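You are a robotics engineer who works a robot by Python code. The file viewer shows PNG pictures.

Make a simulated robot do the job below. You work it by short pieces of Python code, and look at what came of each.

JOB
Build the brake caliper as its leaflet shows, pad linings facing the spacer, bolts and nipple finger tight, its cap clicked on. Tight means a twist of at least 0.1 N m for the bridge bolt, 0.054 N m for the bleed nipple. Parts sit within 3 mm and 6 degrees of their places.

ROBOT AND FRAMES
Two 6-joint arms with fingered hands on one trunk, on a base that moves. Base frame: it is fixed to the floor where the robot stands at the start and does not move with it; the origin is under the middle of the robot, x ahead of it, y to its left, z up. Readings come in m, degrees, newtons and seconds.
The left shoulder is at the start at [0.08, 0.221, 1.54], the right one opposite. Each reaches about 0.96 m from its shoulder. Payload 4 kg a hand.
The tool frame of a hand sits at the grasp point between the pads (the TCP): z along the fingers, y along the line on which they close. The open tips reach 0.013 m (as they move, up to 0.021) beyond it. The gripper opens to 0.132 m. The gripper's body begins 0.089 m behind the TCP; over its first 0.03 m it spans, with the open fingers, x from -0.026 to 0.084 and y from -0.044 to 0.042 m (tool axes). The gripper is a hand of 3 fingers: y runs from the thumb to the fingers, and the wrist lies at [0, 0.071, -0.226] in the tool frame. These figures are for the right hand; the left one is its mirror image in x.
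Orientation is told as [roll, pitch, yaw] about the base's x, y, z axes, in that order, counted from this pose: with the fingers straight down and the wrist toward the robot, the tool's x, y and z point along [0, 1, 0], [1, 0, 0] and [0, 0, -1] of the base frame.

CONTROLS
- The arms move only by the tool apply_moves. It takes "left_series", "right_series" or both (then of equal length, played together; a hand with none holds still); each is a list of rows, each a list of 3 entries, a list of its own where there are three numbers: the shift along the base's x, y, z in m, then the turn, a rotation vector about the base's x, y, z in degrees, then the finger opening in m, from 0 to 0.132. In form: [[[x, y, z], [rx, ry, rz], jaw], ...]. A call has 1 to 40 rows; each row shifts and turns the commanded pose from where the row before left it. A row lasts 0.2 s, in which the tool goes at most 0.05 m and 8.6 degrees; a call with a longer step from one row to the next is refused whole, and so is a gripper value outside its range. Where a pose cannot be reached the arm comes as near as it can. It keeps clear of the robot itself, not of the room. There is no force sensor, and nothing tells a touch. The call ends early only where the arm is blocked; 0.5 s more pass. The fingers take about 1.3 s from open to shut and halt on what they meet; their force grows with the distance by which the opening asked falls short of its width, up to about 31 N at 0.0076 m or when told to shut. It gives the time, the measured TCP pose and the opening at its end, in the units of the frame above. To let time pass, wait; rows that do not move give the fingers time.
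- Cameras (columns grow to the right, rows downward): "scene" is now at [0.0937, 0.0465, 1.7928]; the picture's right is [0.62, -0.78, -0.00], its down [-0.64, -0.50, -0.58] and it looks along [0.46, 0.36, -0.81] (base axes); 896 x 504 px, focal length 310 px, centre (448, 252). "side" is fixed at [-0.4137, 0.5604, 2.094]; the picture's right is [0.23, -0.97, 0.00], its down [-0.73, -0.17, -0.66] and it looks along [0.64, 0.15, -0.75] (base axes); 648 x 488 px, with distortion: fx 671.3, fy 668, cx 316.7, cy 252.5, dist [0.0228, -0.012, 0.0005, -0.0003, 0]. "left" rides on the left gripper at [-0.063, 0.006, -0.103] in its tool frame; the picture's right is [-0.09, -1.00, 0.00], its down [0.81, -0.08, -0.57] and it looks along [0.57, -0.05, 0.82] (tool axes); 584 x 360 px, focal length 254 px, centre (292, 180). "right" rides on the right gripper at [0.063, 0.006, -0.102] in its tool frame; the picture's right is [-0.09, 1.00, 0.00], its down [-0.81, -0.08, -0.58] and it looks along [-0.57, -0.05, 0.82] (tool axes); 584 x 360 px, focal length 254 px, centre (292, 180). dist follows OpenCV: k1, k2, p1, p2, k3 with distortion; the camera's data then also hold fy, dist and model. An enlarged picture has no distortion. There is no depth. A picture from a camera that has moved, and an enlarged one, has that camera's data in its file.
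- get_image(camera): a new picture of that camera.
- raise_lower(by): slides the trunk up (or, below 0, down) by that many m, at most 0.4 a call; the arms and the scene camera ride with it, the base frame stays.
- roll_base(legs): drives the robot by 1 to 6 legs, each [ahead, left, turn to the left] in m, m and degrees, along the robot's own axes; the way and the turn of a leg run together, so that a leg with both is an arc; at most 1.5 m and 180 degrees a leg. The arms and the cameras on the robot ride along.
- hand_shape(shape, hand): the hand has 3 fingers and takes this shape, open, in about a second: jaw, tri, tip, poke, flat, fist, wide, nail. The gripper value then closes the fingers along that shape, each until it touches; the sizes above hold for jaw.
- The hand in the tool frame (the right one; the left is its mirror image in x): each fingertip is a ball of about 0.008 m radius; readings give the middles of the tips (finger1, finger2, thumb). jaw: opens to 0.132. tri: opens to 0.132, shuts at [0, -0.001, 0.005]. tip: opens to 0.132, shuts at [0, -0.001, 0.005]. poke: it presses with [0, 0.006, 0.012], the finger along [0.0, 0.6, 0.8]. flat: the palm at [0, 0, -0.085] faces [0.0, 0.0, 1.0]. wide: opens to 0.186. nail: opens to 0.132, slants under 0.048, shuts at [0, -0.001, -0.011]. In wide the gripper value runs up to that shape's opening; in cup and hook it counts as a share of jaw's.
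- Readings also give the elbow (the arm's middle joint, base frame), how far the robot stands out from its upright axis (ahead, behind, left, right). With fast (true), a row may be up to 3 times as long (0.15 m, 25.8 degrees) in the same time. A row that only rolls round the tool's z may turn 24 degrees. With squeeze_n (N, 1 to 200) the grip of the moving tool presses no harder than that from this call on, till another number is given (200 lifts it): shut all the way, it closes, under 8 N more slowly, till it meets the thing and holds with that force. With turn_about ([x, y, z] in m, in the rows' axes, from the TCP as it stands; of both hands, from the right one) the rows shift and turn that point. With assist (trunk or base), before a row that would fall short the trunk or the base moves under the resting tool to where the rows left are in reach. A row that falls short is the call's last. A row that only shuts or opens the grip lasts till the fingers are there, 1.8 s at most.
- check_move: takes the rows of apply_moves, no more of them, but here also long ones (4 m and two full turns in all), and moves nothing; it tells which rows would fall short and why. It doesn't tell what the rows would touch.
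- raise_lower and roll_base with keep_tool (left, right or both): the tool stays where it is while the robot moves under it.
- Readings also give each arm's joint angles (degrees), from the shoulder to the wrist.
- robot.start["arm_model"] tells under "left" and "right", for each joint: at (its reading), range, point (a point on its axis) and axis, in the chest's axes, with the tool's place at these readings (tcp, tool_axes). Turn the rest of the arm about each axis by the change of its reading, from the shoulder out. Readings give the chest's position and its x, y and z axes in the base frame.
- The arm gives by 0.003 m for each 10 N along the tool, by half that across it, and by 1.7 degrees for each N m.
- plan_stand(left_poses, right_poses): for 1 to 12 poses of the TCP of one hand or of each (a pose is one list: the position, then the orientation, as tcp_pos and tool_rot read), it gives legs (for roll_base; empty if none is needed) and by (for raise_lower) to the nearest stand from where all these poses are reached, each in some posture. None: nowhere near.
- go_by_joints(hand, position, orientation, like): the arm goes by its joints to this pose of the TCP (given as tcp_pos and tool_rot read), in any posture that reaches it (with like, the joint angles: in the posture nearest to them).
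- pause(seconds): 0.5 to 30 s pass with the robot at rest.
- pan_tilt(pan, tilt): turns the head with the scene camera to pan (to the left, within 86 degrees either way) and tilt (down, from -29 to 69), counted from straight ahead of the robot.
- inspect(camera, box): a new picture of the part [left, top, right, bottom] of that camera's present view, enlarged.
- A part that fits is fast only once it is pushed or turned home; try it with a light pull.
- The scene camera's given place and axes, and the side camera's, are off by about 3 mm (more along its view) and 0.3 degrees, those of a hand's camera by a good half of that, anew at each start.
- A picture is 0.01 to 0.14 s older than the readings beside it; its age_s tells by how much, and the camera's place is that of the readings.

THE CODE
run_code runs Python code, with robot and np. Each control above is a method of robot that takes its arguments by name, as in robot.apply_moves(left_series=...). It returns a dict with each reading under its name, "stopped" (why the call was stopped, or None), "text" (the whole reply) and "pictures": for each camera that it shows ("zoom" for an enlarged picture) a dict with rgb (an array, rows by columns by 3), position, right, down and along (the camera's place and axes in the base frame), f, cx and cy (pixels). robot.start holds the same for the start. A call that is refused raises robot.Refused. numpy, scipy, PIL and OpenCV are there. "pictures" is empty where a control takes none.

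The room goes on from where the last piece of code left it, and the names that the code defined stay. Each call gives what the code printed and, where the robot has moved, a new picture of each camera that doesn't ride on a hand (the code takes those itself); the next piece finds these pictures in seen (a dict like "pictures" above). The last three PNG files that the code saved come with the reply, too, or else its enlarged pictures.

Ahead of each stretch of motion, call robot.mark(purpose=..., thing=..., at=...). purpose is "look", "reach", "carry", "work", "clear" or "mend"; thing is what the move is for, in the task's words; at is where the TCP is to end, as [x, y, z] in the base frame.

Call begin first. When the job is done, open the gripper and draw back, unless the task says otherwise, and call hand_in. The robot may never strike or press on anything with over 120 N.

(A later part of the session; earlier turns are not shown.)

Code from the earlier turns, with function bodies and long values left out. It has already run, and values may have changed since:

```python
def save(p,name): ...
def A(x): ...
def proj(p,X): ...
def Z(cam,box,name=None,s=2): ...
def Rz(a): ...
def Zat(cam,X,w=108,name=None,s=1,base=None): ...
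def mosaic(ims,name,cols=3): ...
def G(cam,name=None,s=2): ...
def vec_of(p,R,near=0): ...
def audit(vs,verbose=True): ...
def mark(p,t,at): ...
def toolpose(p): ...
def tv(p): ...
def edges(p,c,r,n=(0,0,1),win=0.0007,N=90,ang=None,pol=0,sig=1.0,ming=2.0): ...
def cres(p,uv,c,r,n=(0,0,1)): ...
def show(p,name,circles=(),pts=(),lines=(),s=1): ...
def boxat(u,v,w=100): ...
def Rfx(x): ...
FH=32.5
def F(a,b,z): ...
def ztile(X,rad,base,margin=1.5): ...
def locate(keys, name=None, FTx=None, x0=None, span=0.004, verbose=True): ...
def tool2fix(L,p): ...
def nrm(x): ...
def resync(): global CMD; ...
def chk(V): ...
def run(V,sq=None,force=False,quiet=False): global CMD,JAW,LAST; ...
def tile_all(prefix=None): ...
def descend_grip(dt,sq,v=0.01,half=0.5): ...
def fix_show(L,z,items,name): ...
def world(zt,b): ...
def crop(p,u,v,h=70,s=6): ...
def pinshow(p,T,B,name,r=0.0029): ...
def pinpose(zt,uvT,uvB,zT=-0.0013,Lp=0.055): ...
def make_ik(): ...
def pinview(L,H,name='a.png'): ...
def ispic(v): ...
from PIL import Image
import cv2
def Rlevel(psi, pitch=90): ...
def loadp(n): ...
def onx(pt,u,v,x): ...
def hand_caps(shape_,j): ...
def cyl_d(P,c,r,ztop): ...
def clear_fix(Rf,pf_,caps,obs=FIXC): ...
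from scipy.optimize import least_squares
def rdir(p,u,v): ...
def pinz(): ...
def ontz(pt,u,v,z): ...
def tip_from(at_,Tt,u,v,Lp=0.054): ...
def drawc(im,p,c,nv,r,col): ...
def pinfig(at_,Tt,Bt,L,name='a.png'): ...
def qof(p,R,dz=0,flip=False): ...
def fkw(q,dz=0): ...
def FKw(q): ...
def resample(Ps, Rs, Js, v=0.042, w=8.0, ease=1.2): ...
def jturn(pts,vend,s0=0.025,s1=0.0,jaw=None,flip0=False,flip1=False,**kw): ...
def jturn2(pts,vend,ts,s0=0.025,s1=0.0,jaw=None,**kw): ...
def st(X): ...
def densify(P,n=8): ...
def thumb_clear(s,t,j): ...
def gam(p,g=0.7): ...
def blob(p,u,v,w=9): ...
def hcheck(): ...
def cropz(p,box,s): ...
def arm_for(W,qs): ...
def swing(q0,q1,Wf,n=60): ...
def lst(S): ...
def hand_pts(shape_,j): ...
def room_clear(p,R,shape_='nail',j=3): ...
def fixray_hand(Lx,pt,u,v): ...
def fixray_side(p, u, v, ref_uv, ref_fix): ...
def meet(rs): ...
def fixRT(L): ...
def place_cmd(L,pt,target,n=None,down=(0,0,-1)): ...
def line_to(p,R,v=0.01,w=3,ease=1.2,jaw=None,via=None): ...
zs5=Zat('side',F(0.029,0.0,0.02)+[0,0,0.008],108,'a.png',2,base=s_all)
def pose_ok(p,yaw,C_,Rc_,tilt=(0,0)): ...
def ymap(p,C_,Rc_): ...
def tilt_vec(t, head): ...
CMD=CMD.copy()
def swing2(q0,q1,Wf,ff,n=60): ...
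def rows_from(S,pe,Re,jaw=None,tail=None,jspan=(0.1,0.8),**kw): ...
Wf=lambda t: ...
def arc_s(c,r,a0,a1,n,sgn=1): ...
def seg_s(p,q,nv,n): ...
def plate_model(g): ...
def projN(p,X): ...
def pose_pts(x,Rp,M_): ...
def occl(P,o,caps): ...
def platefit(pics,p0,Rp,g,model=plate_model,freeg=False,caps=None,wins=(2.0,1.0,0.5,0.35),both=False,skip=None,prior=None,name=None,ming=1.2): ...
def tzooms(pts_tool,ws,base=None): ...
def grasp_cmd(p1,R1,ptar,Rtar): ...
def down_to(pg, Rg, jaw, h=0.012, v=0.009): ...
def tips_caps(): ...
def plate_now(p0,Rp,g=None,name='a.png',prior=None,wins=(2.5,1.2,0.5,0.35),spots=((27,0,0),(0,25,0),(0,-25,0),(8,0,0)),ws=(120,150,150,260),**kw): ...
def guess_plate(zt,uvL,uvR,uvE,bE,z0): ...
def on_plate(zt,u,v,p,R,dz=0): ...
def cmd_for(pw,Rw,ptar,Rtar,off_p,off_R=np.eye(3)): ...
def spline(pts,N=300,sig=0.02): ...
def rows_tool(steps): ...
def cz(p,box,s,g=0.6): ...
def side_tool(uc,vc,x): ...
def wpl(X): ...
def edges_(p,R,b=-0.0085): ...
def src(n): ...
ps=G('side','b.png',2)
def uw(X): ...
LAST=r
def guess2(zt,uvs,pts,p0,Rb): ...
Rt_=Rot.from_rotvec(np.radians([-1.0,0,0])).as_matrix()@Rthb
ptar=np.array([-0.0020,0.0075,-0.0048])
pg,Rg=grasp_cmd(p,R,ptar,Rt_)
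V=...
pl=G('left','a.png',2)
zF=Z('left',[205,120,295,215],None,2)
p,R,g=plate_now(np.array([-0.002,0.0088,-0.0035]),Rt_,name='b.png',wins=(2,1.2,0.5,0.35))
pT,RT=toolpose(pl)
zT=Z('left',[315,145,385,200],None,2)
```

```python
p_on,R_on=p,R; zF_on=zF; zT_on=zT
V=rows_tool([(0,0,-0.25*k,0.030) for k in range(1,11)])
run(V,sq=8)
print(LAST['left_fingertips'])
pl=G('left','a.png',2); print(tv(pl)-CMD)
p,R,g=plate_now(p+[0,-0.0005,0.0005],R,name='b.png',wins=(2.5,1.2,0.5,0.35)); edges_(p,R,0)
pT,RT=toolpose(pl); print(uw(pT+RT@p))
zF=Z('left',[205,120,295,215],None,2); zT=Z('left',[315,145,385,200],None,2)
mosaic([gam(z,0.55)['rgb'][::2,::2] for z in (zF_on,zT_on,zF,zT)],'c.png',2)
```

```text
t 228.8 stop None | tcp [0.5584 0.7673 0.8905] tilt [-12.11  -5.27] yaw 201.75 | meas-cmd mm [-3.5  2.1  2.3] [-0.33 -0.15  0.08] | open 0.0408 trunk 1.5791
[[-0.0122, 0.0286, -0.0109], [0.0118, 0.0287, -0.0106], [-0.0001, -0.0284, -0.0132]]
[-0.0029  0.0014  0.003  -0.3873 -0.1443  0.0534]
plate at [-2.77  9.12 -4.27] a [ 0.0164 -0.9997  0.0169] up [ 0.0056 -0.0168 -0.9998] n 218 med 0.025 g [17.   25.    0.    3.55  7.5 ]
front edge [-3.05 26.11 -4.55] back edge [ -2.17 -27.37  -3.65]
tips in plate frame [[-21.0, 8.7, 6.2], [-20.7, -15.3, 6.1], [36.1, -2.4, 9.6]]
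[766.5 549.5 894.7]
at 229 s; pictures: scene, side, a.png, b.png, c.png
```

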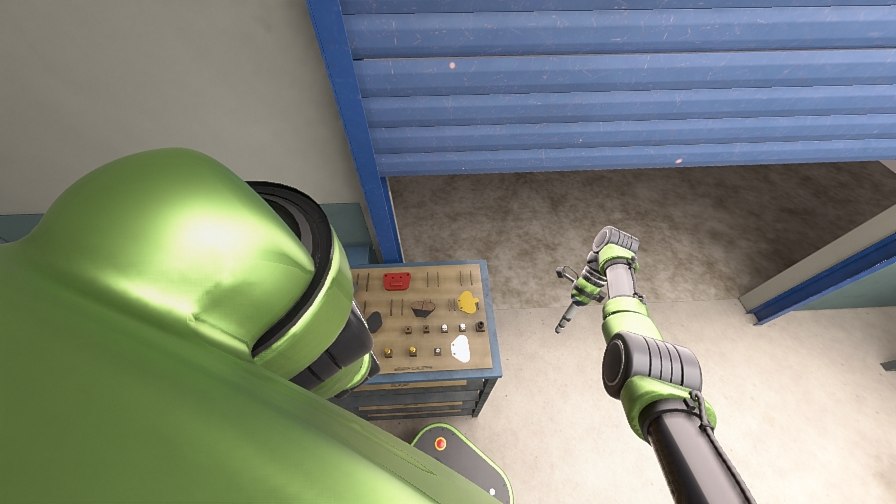

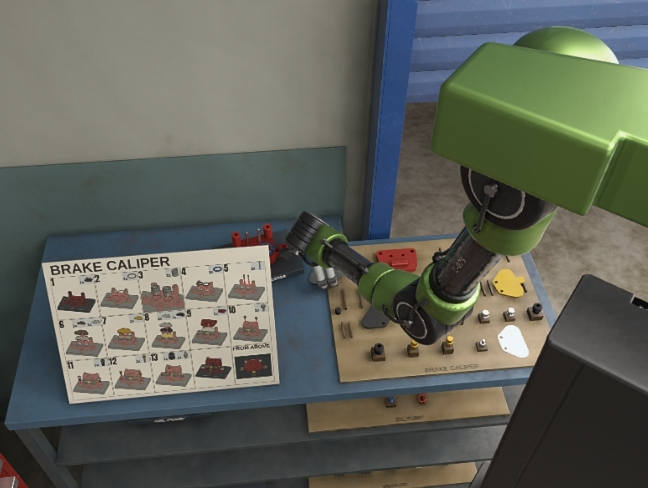

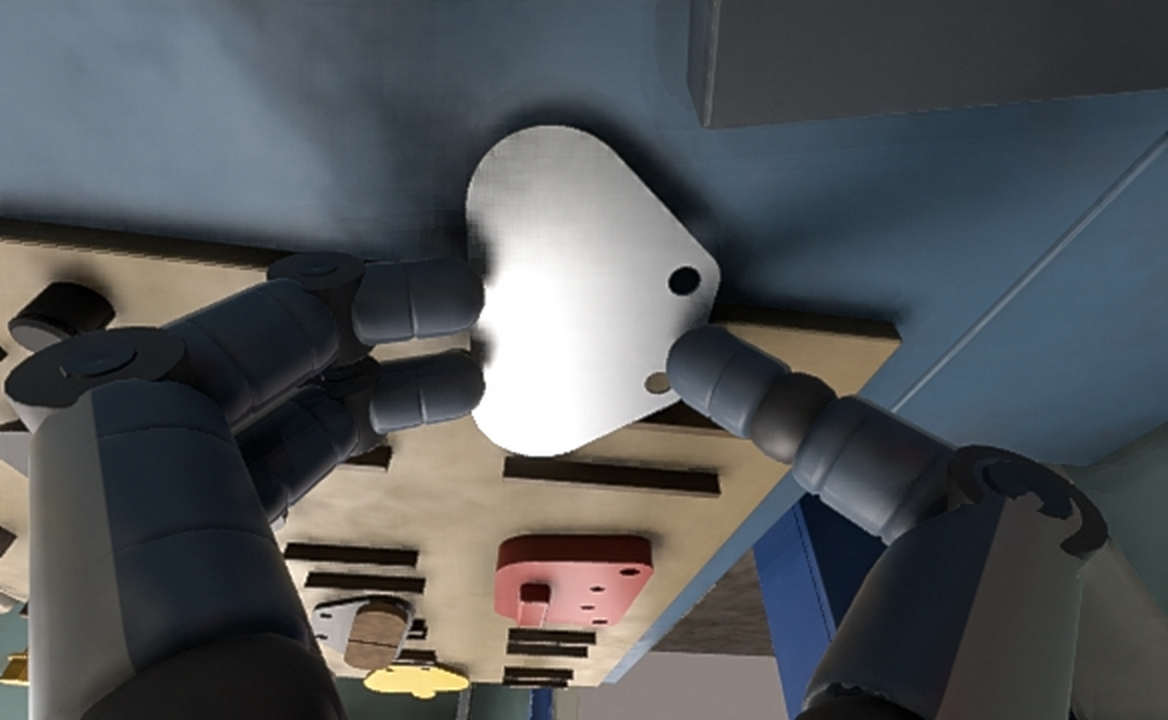

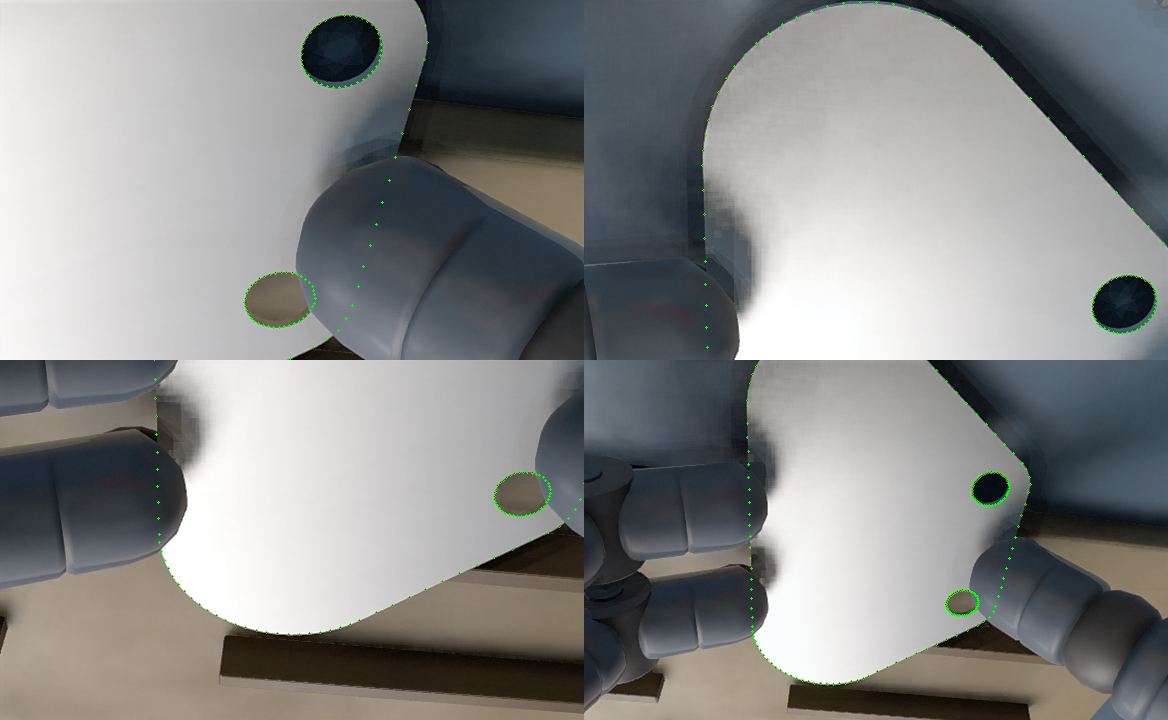

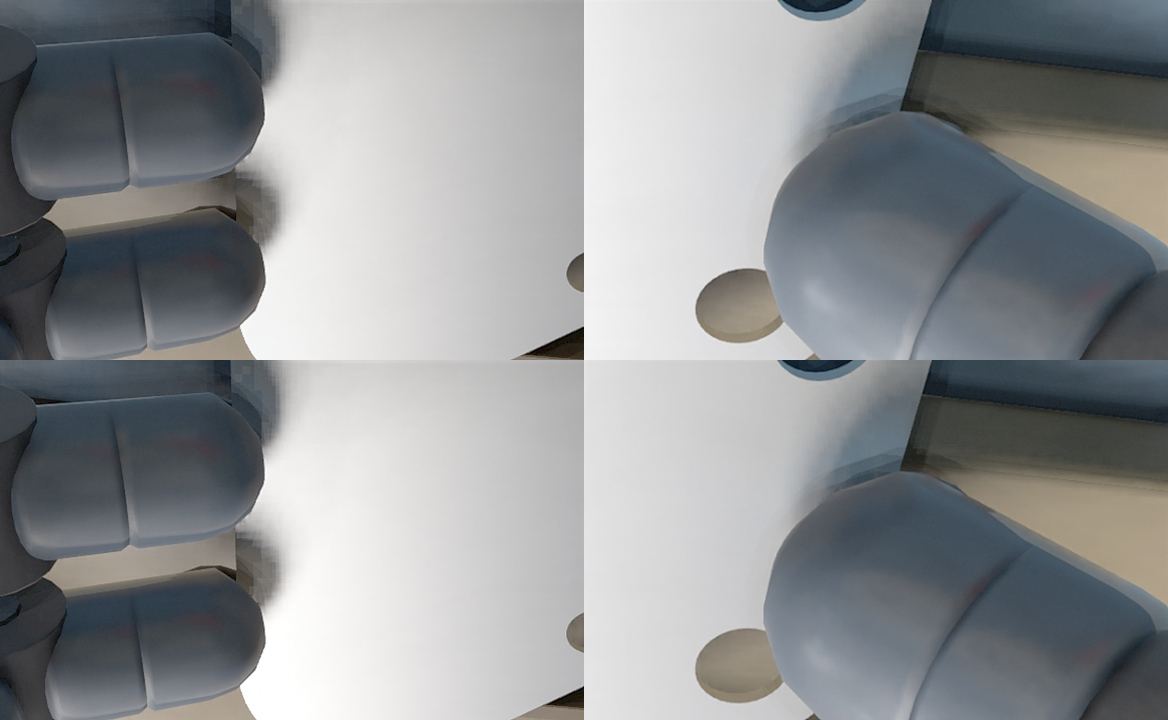

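```python
p11,R11=p,R
pg,Rg=cmd_for(F(0,0,0.043+0.0012+0.012),Rz(FH),p11,R11,np.array([-0.003,0.0005,0.0015]))
c0=CMD[:3].copy()
V=line_to(pg,Rg,v=0.018,w=3,ease=2.5,via=[c0+[0,0.003,0.035],np.r_[c0[0],c0[1]+0.035,pg[2]+0.003],np.r_[pg[:2]-[0,0.03],pg[2]+0.003]])
print(V.round(4),audit(V))
mark('carry','shim',pg)
run(V,sq=8)
pl=G('left','a.png',2); print(tv(pl)-CMD)
p,R,g=plate_now(p11,R11,name='b.png',wins=(2.5,1.2,0.5,0.35)); edges_(p,R,0)
```

```text
[[  0.5619   0.7655   0.8917 -11.6     -5.0762 201.8483   0.03  ]
 [  0.5619   0.7664   0.902  -11.0544  -4.9457 202.3694   0.03  ]
 [  0.5619   0.7679   0.9191 -10.1475  -4.717  203.2369   0.03  ]
 [  0.5619   0.7745   0.9349  -9.2397  -4.4732 204.1075   0.03  ]
 [  0.5619   0.7827   0.95    -8.3406  -4.2169 204.9721   0.03  ]
 [  0.5619   0.7909   0.9652  -7.4455  -3.9469 205.8356   0.03  ]
 [  0.562    0.7993   0.9802  -6.5478  -3.6612 206.7048   0.03  ]
 [  0.5621   0.8158   0.9825  -5.6309  -3.3536 207.5961   0.03  ]
 [  0.5623   0.833    0.9825  -4.7493  -3.0427 208.4568   0.03  ]
 [  0.5625   0.8503   0.9825  -3.8724  -2.7186 209.3169   0.03  ]
 [  0.5626   0.8675   0.9825  -3.0006  -2.3812 210.1764   0.03  ]
 [  0.5628   0.8847   0.9825  -2.134   -2.0308 211.0355   0.03  ]
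 [  0.563    0.902    0.9824  -1.2726  -1.6673 211.8944   0.03  ]
 [  0.563    0.9191   0.9809  -0.4167  -1.2909 212.7531   0.03  ]
 [  0.563    0.9294   0.9798   0.094   -1.0589 213.2681   0.03  ]
 [  0.563    0.9328   0.9795   0.2638  -0.9806 213.4398   0.03  ]] {'joint': (18.442, 6), 'elbow': (65.639, 15), 'leaf': (0.038, 15), 'camleaf': (0.119, 6), 'post': (0.106, 0), 'wall': (0.084, 15)}
t 232.4 stop None | tcp [0.5605 0.9344 0.9813] tilt [-0.15 -1.05] yaw 213.3 | meas-cmd mm [-2.5  1.6  1.8] [-0.41 -0.07 -0.14] | open 0.0393 trunk 1.5793
[-0.0024  0.001   0.0005 -0.4437  0.0245 -0.4149]
plate at [-2.74  8.93 -3.28] a [ 0.0152 -0.9999 -0.0006] up [ 0.0044  0.0007 -1.    ] n 213 med 0.025 g [17.   25.    0.    3.55  7.5 ]
front edge [-3.   25.93 -3.27] back edge [ -2.18 -27.57  -3.3 ]
tips in plate frame [[-20.6, 8.8, 6.9], [-19.8, -15.7, 6.2], [36.1, -2.4, 9.9]]
at 232 s; pictures: scene, side, a.png, b.png
```

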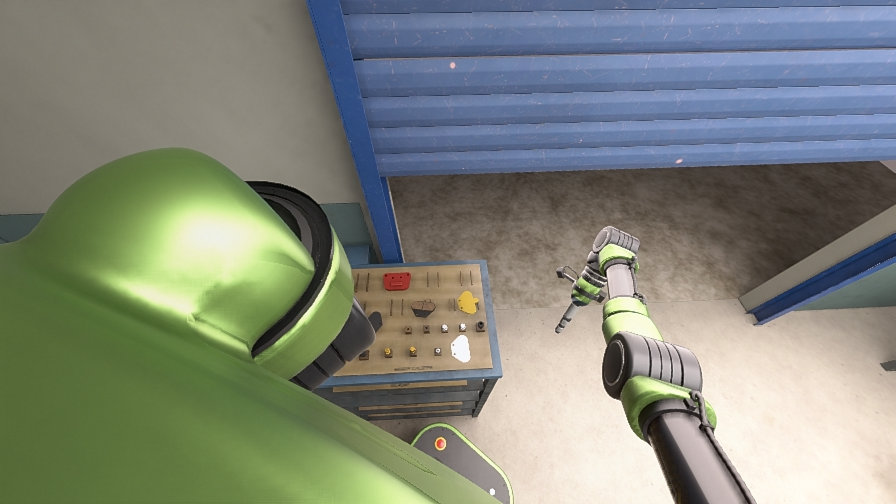

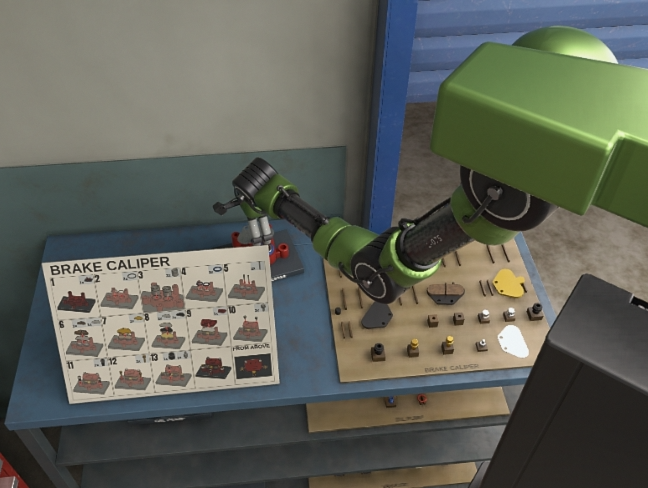

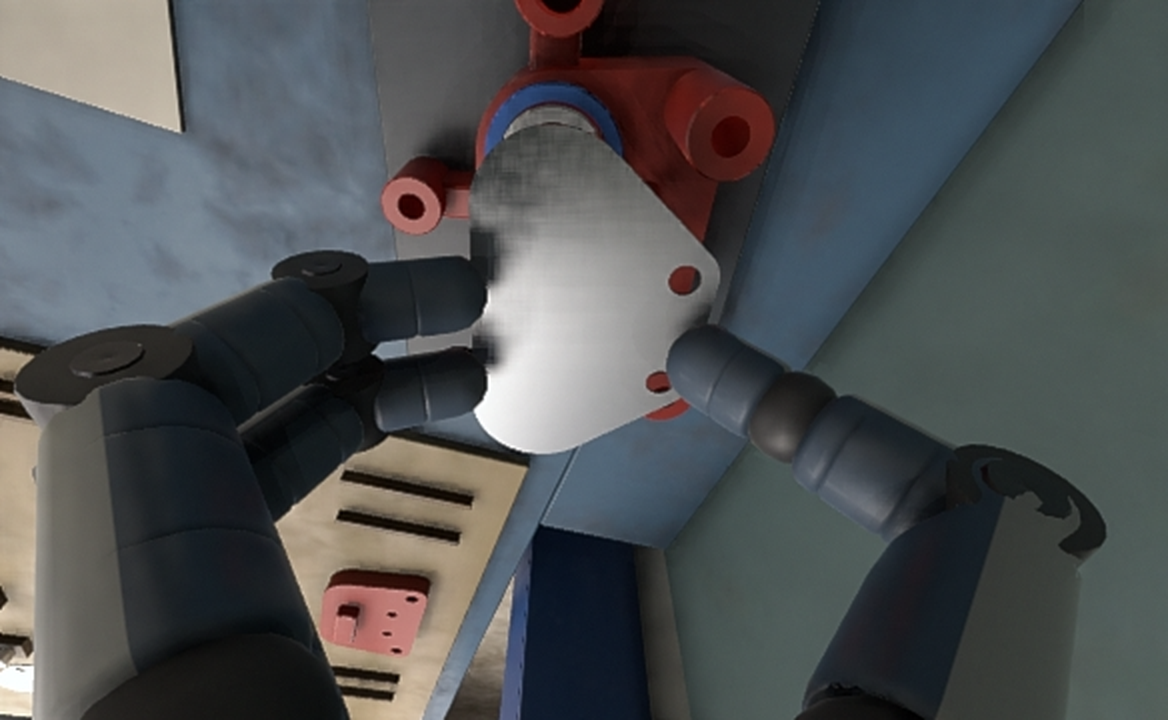

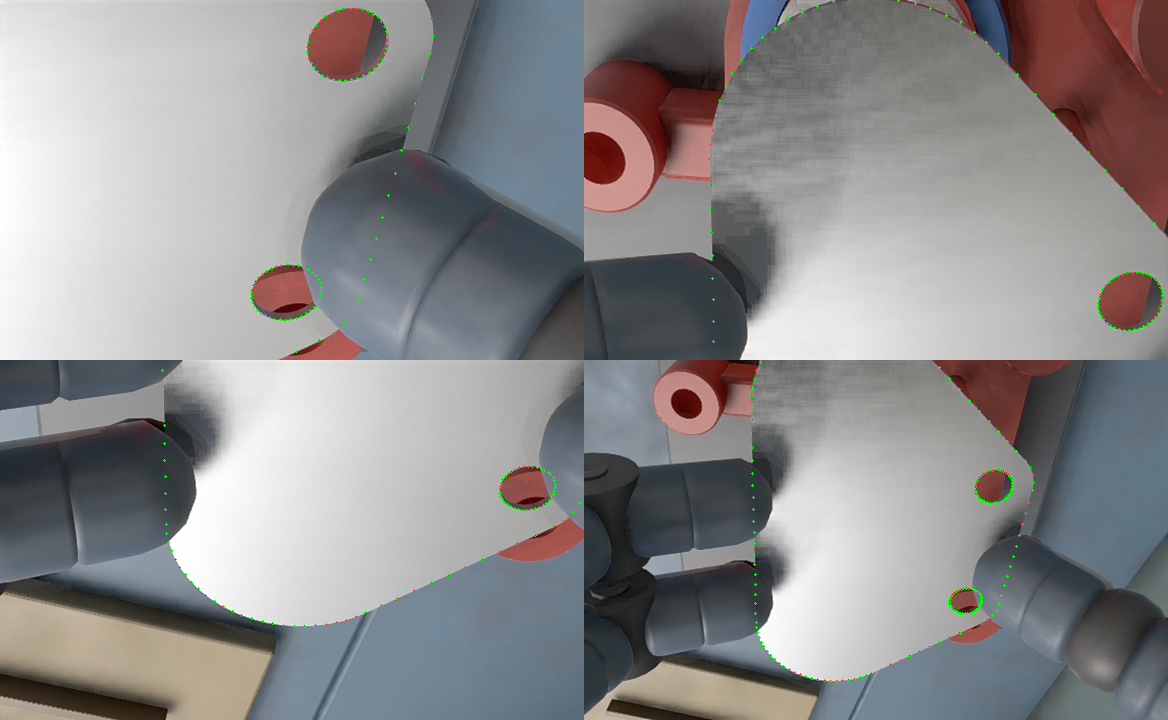

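```python
p11,R11=p,R
L=locate(['nip','postL','earL'],'a.png')
for hb in (14,-14):
    print('hole in fixture',(tool2fix(L,p11+R11@np.array([0.029,hb/1000,0]))*1000).round(2))
print('shim axes in fixture',(L['R']@R11).round(4))
s_now=G('side')
z3=Zat('side',F(0.02,0,0.04)+[0,0,0.008],108,None,2,base=s_now); save(gam(z3,0.7),'c.png')
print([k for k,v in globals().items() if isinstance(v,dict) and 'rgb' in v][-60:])
```

```text
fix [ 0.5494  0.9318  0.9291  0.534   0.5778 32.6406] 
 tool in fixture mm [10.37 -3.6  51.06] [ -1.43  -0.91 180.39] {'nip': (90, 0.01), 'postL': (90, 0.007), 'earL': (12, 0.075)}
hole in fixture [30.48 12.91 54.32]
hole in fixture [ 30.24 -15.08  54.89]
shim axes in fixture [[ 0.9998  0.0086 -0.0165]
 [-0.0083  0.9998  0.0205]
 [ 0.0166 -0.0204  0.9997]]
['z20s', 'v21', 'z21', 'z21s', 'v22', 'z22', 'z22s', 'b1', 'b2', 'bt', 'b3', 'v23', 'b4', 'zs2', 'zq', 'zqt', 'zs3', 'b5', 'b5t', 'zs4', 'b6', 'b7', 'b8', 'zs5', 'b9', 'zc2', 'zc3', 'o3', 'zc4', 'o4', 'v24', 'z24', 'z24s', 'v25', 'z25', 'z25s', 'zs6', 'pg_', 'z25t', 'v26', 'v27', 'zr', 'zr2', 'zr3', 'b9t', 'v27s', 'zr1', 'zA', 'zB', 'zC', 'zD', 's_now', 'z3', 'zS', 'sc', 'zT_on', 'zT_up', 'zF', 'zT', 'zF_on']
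at 232 s; pictures: a.png, c.png
```

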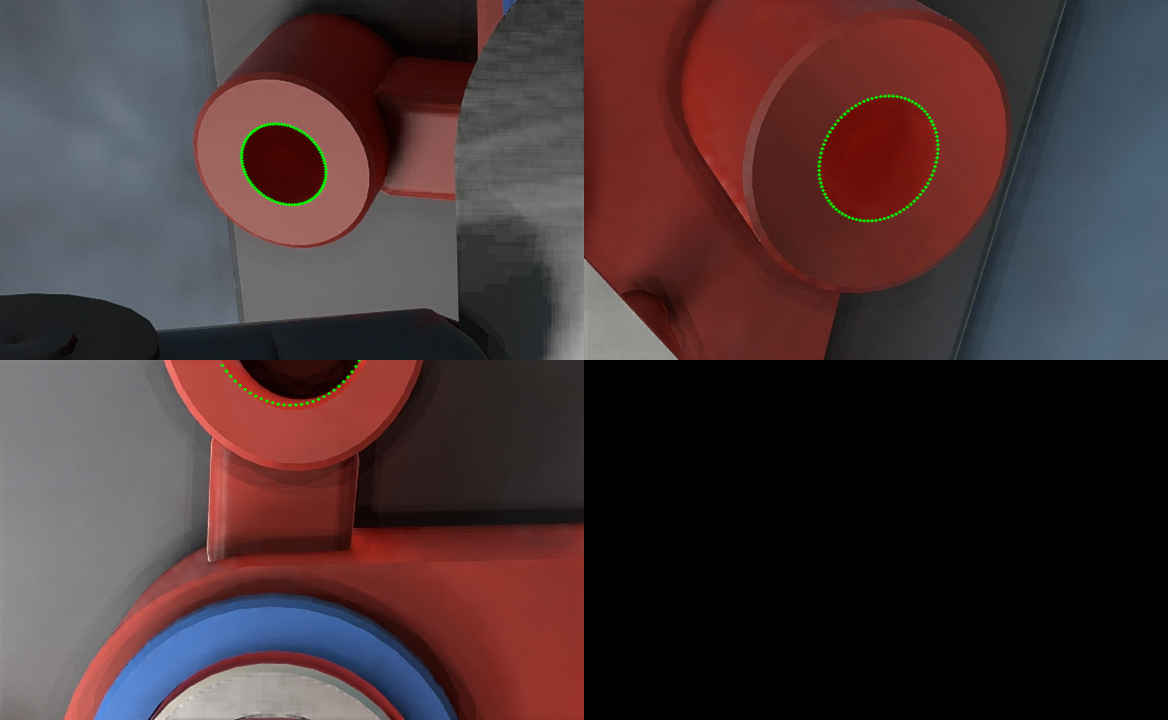

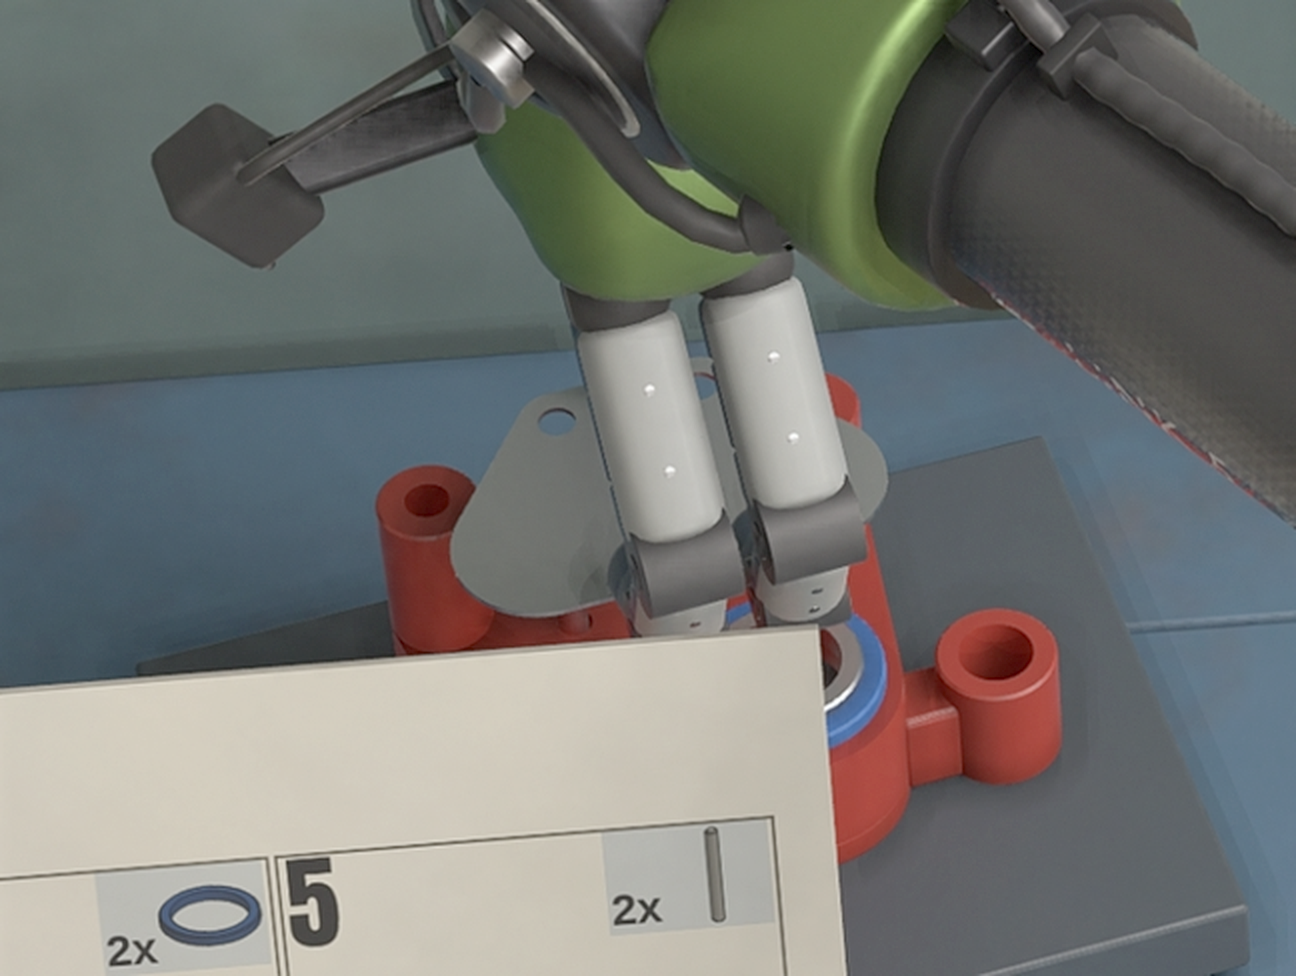

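```python
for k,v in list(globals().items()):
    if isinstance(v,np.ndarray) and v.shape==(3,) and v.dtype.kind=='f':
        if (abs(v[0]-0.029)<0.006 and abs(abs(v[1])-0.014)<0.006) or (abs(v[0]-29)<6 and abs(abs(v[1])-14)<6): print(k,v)
ks=[k for k,v in globals().items() if isinstance(v,dict) and 'rgb' in v]
side=[k for k in ks if np.linalg.norm(A(globals()[k].get('position',[0,0,0]))-[-0.4137,0.5604,2.094])<0.01]
print(side)
ims=[]
for k in side[-14:]:
    im=cv2.resize(globals()[k]['rgb'],(388,292)); cv2.putText(im,k,(5,20),cv2.FONT_HERSHEY_SIMPLEX,0.7,(255,255,0),2); ims.append(im)
mosaic(ims,'a.png',4)
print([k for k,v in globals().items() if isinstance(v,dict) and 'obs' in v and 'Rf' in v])
```

```text
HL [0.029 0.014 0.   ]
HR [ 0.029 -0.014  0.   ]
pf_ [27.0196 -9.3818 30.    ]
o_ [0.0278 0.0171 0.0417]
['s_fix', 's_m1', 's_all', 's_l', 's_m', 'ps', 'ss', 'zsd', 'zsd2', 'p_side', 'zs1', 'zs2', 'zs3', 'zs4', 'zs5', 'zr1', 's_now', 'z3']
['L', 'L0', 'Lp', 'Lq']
at 232 s; pictures: a.png
```

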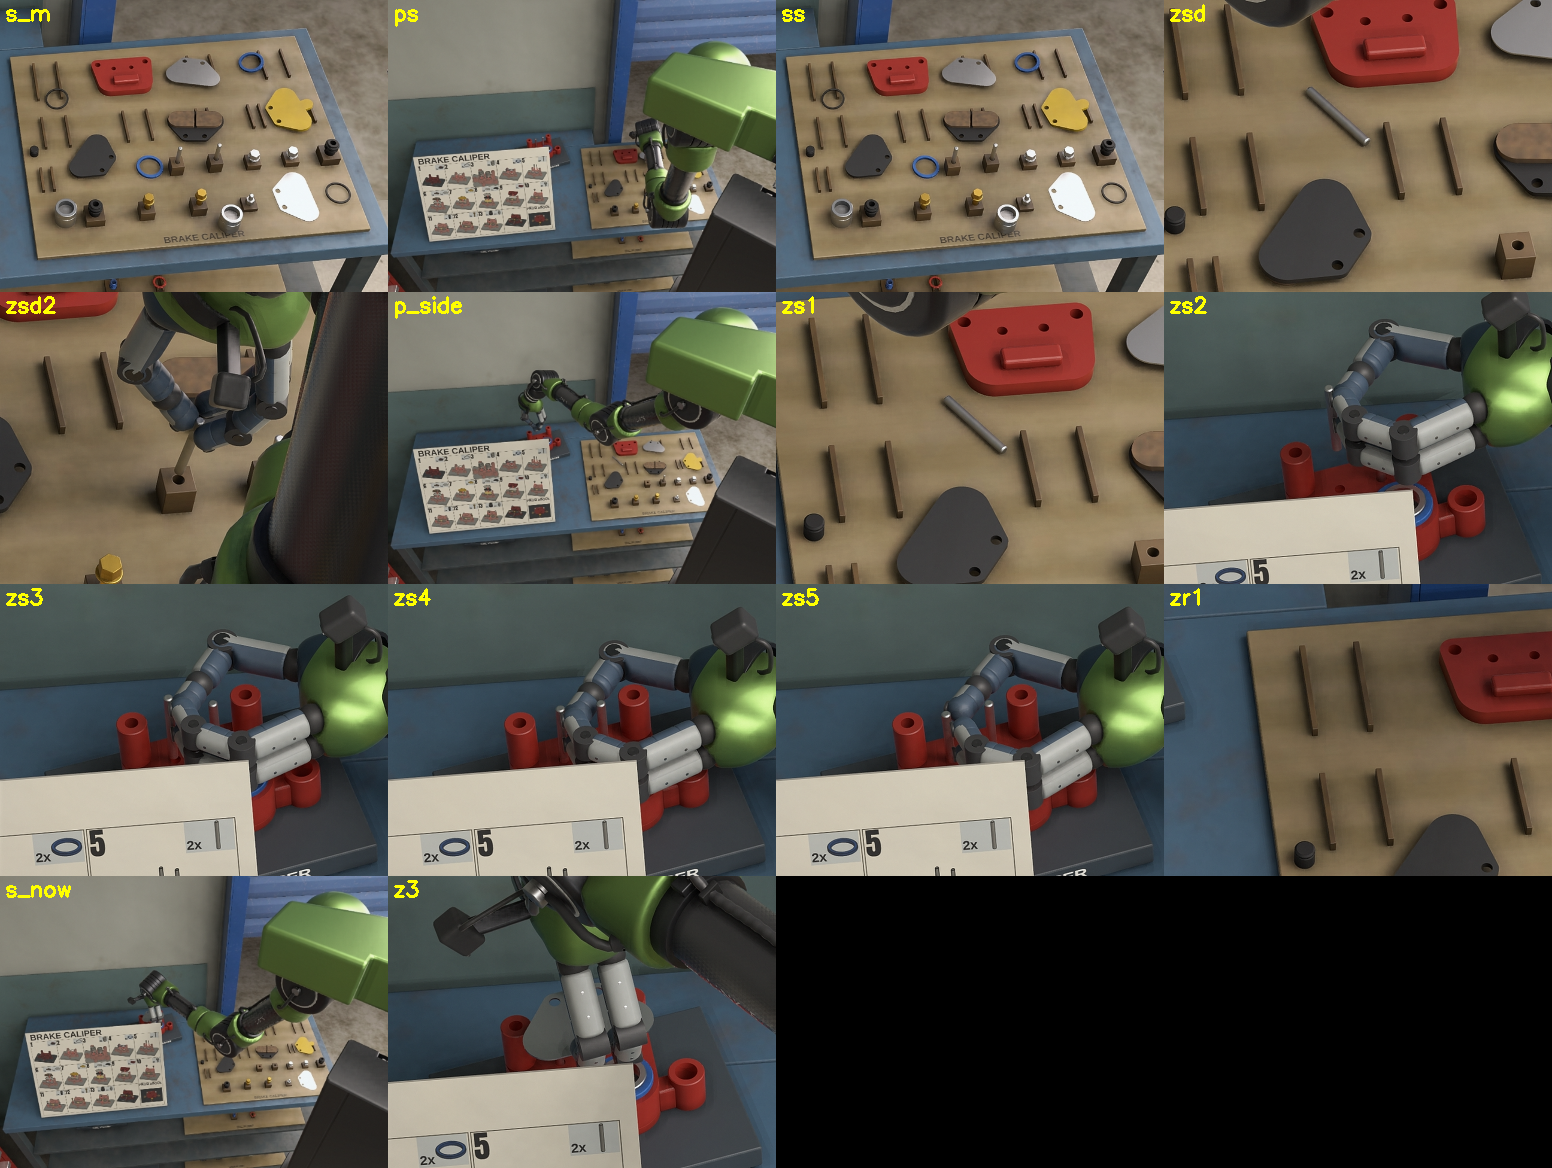

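```python
save(gam(zs5,0.8),'a.png')
im=ps['rgb'][215:255,222:282]; Image.fromarray(cv2.resize(im,None,fx=18,fy=18,interpolation=cv2.INTER_CUBIC)).save('b.png')
print(zs5['rgb'].shape, ps['rgb'].shape)
for k in ('b6','b7','b8','b9','v23','b5'):
    q=globals()[k]; print(k,q['rgb'].shape,np.round(q['position'],3),np.round(q['along'],2))
mosaic([cv2.resize(globals()[k]['rgb'],(584,360)) for k in ('b6','b7','b8','b9')],'c.png',2)
```

```text
(976, 1296, 3) (488, 648, 3)
b6 (360, 584, 3) [0.601 0.864 1.032] [-0.3   0.77 -0.57]
b7 (360, 584, 3) [0.601 0.864 1.032] [-0.3   0.77 -0.57]
b8 (360, 584, 3) [0.602 0.864 1.024] [-0.3   0.77 -0.57]
b9 (360, 584, 3) [0.602 0.864 1.024] [-0.3   0.77 -0.57]
v23 (360, 584, 3) [0.603 0.866 1.071] [-0.3   0.76 -0.58]
b5 (360, 584, 3) [0.602 0.865 1.035] [-0.3   0.77 -0.57]
at 232 s; pictures: a.png, b.png, c.png
```

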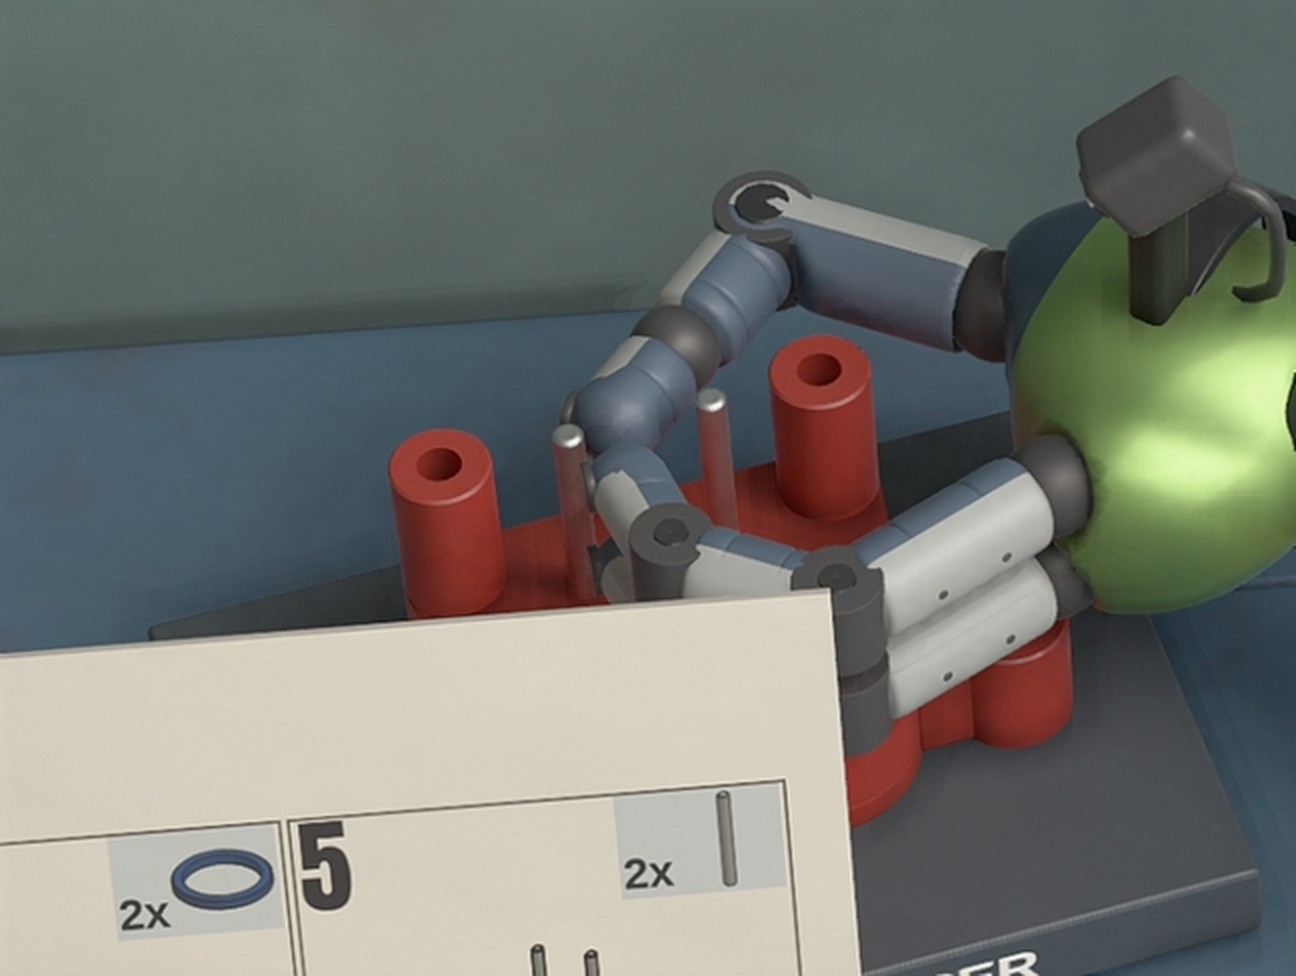

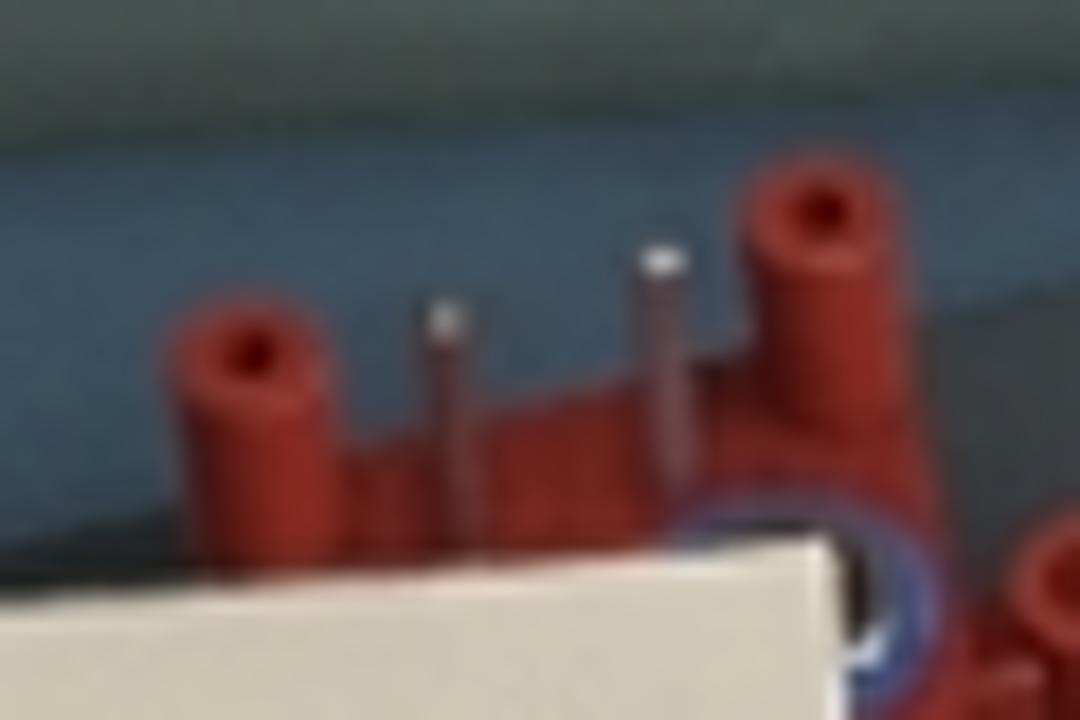

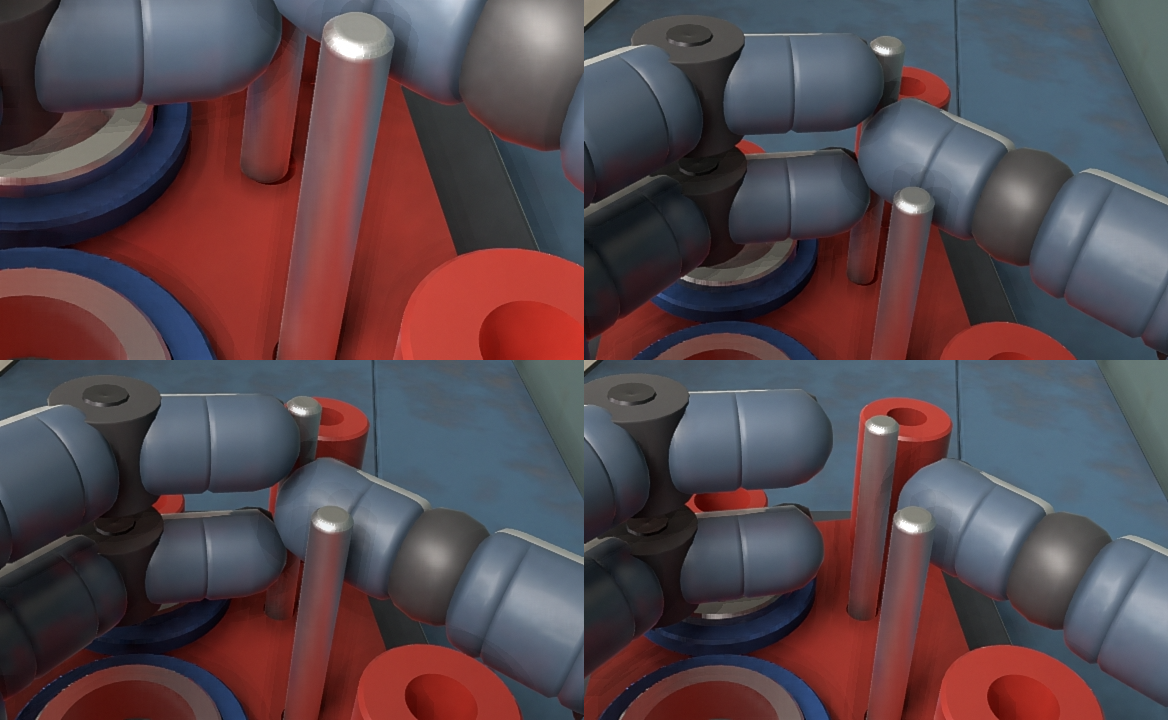

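```python
def side_pt(pic,uv,z,refs):
    out=[]
    for ruv,rf in refs:
        o,r=fixray_side(pic,*uv,ruv,rf); out.append(o+r*(z-o[2])/r[2])
    return np.round(np.array(out)*1000,2)
refs=[((439,464),(0.039,0.038,0.0332)),((819,369),(0.039,-0.038,0.0332))]
print('pinL',side_pt(zs5,(568,435),0.043,refs)); print('pinR',side_pt(zs5,(711,398),0.043,refs))
print('check postR',side_pt(zs5,(819,369),0.0332,refs[:1]))
# low-res check
k=lambda u,v:(222+(u+.5)/18-.5,215+(v+.5)/18-.5)
refs2=[(k(253,351),(0.039,0.038,0.0332)),(k(822,209),(0.039,-0.038,0.0332))]
print('low-res',side_pt(ps,k(445,317),0.043,refs2),side_pt(ps,k(660,260),0.043,refs2))
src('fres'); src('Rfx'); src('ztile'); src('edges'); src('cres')
```

```text
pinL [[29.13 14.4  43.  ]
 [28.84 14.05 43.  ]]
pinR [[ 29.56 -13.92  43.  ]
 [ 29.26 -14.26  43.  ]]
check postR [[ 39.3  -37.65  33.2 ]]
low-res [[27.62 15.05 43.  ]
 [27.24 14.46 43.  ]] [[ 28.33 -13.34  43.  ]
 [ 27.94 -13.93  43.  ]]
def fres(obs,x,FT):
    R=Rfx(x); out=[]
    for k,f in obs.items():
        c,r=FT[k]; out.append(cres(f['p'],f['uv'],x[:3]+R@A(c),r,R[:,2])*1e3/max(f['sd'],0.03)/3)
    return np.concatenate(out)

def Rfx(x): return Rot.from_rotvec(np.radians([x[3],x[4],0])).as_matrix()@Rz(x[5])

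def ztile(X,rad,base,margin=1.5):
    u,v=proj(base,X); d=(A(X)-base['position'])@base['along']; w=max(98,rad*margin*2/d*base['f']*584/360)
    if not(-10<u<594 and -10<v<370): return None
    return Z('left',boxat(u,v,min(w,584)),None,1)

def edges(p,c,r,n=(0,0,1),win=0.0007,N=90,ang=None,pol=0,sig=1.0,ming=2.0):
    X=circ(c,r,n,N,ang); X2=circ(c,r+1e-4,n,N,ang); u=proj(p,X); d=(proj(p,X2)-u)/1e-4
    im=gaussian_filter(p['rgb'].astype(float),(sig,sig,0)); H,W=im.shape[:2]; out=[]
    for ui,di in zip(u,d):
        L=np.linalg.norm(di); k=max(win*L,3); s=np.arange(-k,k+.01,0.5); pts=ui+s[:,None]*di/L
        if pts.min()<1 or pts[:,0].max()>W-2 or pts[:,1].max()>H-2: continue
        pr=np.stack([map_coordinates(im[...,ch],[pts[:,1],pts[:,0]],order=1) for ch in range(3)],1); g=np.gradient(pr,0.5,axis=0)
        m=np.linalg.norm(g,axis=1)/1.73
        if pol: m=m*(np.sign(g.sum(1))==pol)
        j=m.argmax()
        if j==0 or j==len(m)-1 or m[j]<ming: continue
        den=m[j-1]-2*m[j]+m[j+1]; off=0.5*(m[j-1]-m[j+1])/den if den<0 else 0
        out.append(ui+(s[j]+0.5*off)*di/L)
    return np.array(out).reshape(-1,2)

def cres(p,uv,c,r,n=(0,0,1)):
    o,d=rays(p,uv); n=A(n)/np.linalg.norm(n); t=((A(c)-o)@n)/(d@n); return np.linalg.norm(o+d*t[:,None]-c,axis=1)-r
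at 232 s; pictures: none, as the robot has not moved
```

```python
FT2={'nip':([-0.044,0,-0.0062],0.00436,0),'postL':([0.039,0.038,0.0332],0.00435,0),'postR':([0.039,-0.038,0.0332],0.00435,0),'earL':([-0.002,0.062,-0.004],0.00735,0),'earR':([-0.002,-0.062,-0.004],0.00735,0),
     'nipO':([-0.044,0,-0.0062],0.0088,1),'postLO':([0.039,0.038,0.0332],0.0084,1),'postRO':([0.039,-0.038,0.0332],0.0084,1),'earLO':([-0.002,0.062,-0.004],0.0114,1),'earRO':([-0.002,-0.062,-0.004],0.0114,1)}
def locate2(keys,x0,name=None,wins=(0.0012,0.0007,0.0004,0.0003),ft=None,ptilt=0.3,verbose=True):
    ft={k:list(v) for k,v in {**FT2,**(ft or {})}.items()}; b=G('left'); x=np.array(x0,float); R=Rfx(x); T={}
    for k in keys:
        z=ztile(x[:3]+R@A(ft[k][0]),ft[k][1]+0.002,b)
        if z is not None: T[k]=z
    fr=[k for k in T if ft[k][2]]; rr={k:ft[k][1] for k in T}
    for w in wins:
        R=Rfx(x); obs={}
        for k,p in T.items():
            uv=edges(p,x[:3]+R@A(ft[k][0]),rr[k],R[:,2],win=min(w,0.0004) if ft[k][2] else w,ming=0.6,N=120)
            if len(uv)>=10: obs[k]=uv
        def res(y,split=False):
            Ry=Rfx(y); r2={**rr,**dict(zip(fr,y[6:]))}
            o={k:cres(T[k],uv,y[:3]+Ry@A(ft[k][0]),r2[k],Ry[:,2])*1e3/0.06 for k,uv in obs.items()}
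            if split: return o
            return np.r_[np.concatenate(list(o.values())),y[3:5]/ptilt,(y[5]-FH)/0.3,(y[6:]-A([ft[k][1] for k in fr]))/0.0005]
        s=least_squares(res,np.r_[x,[rr[k] for k in fr]],x_scale=[1e-3]*3+[.5]*3+[1e-3]*len(fr),loss='soft_l1' if w>0.0005 else 'cauchy'); x=s.x[:6]; rr.update(dict(zip(fr,s.x[6:])))
    R=Rfx(x); t,Rt=toolpose(b); o=res(s.x,True)
    L=dict(x=x,p=R.T@(t-x[:3]),R=R.T@Rt,T=T,b=b,Rf=R,cmd=CMD.copy()); vv=vec_of(L['p'],L['R'],CMD[5]-FH)
    if verbose: print('fix',x.round(4),'\n tool in fixture mm',(vv[:3]*1e3).round(2),vv[3:].round(2),{k:(int((abs(v)<1.5).sum()),len(v),round(rr[k]*1e3,2)) for k,v in o.items()})
    if name: mosaic([show(gam(p,0.8),None,[(x[:3]+R@A(ft[k][0]),rr[k],R[:,2])]) for k,p in T.items()],name,3 if len(T)>4 else 2)
    return L
def holes(L,p,R):
    for hb in (14,-14): print('hole in fixture',(tool2fix(L,p+R@np.array([0.029,hb/1000,0]))*1000).round(2))
    Rf=L['R']@R; print('origin',(tool2fix(L,p)*1000).round(2),'yaw',round(np.degrees(np.arctan2(Rf[1,0],Rf[0,0])),2),'up',Rf[:,2].round(4))
x0=L['x'].copy(); x0[3:5]=0
L=locate2(['nip','postL','earL','nipO','postLO','earLO'],L['x'],'a.png'); holes(L,p11,R11)
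```

```text
fix [ 0.5495  0.9316  0.9291  0.1757  0.1736 32.3819] 
 tool in fixture mm [10.54 -3.85 50.95] [ -0.91  -0.76 180.64] {'nip': (120, 120, 4.36), 'postL': (120, 120, 4.35), 'nipO': (98, 100, np.float64(8.9))}
hole in fixture [30.59 12.72 54.32]
hole in fixture [ 30.48 -15.27  54.64]
origin [ 1.54 -1.16 54.07] yaw -0.22 up [-0.0139  0.0114  0.9998]
at 232 s; pictures: a.png
```

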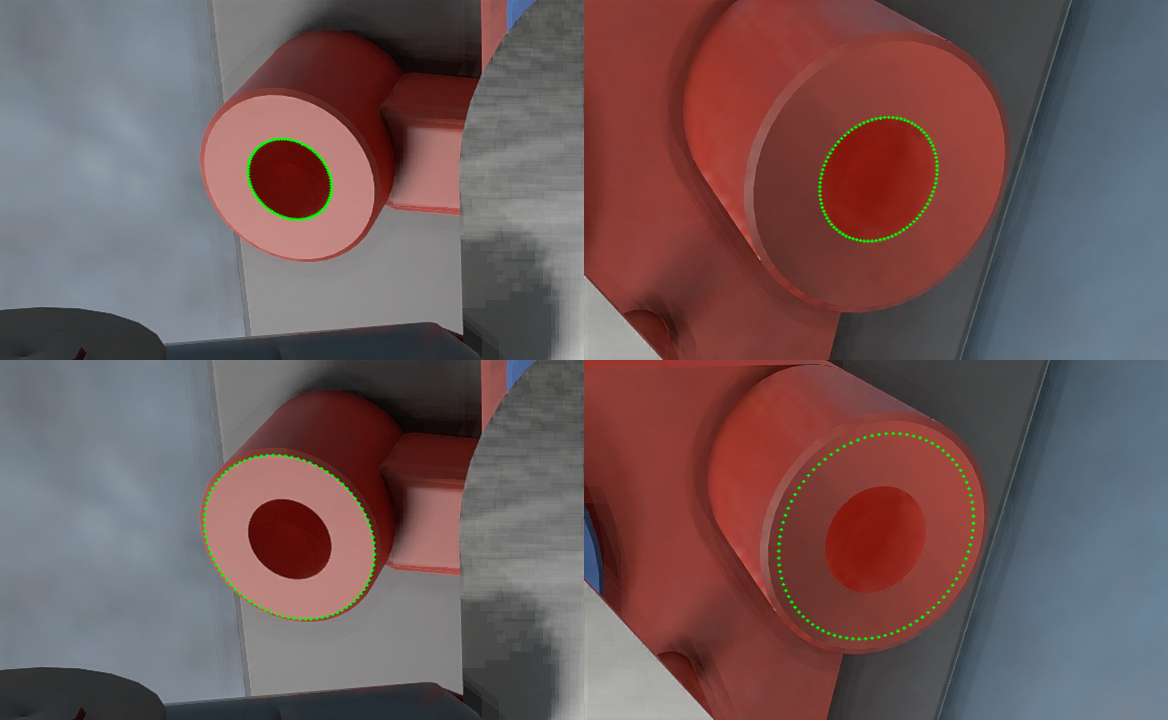

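```python
def ztile(X,rad,base,margin=1.5):
    u,v=proj(base,X); d=(A(X)-base['position'])@base['along']; w=max(98,rad*margin*2/d*base['f']*584/360)
    if not(-22<u<606 and -22<v<382): return None
    return Z('left',boxat(u,v,min(w,584)),None,1)
FT2['nipO']=([-0.044,0,-0.0062],0.0089,1)
for s_,b_ in (('L',1),('R',-1)):
    FT2['post'+s_+'O']=([0.039,0.038*b_,0.0332],0.0093,1); FT2['ear'+s_+'O']=([-0.002,0.062*b_,-0.004],0.0124,1)
L=locate2(['nip','postL','earL','nipO','postLO','earLO'],L['x'],'a.png',wins=(0.0016,0.001,0.0005,0.0003)); holes(L,p11,R11)
```

```text
fix [ 0.5495  0.9316  0.9291  0.0304  0.0787 32.2927] 
 tool in fixture mm [10.56 -3.93 50.98] [ -0.73  -0.76 180.73] {'nip': (120, 120, 4.36), 'postL': (120, 120, 4.35), 'earL': (13, 25, 7.35), 'nipO': (97, 97, np.float64(8.89)), 'postLO': (103, 105, np.float64(9.33)), 'earLO': (31, 31, np.float64(12.0))}
hole in fixture [30.59 12.67 54.39]
hole in fixture [ 30.52 -15.33  54.63]
origin [ 1.55 -1.26 54.11] yaw -0.14 up [-0.0139  0.0084  0.9999]
at 232 s; pictures: a.png
```

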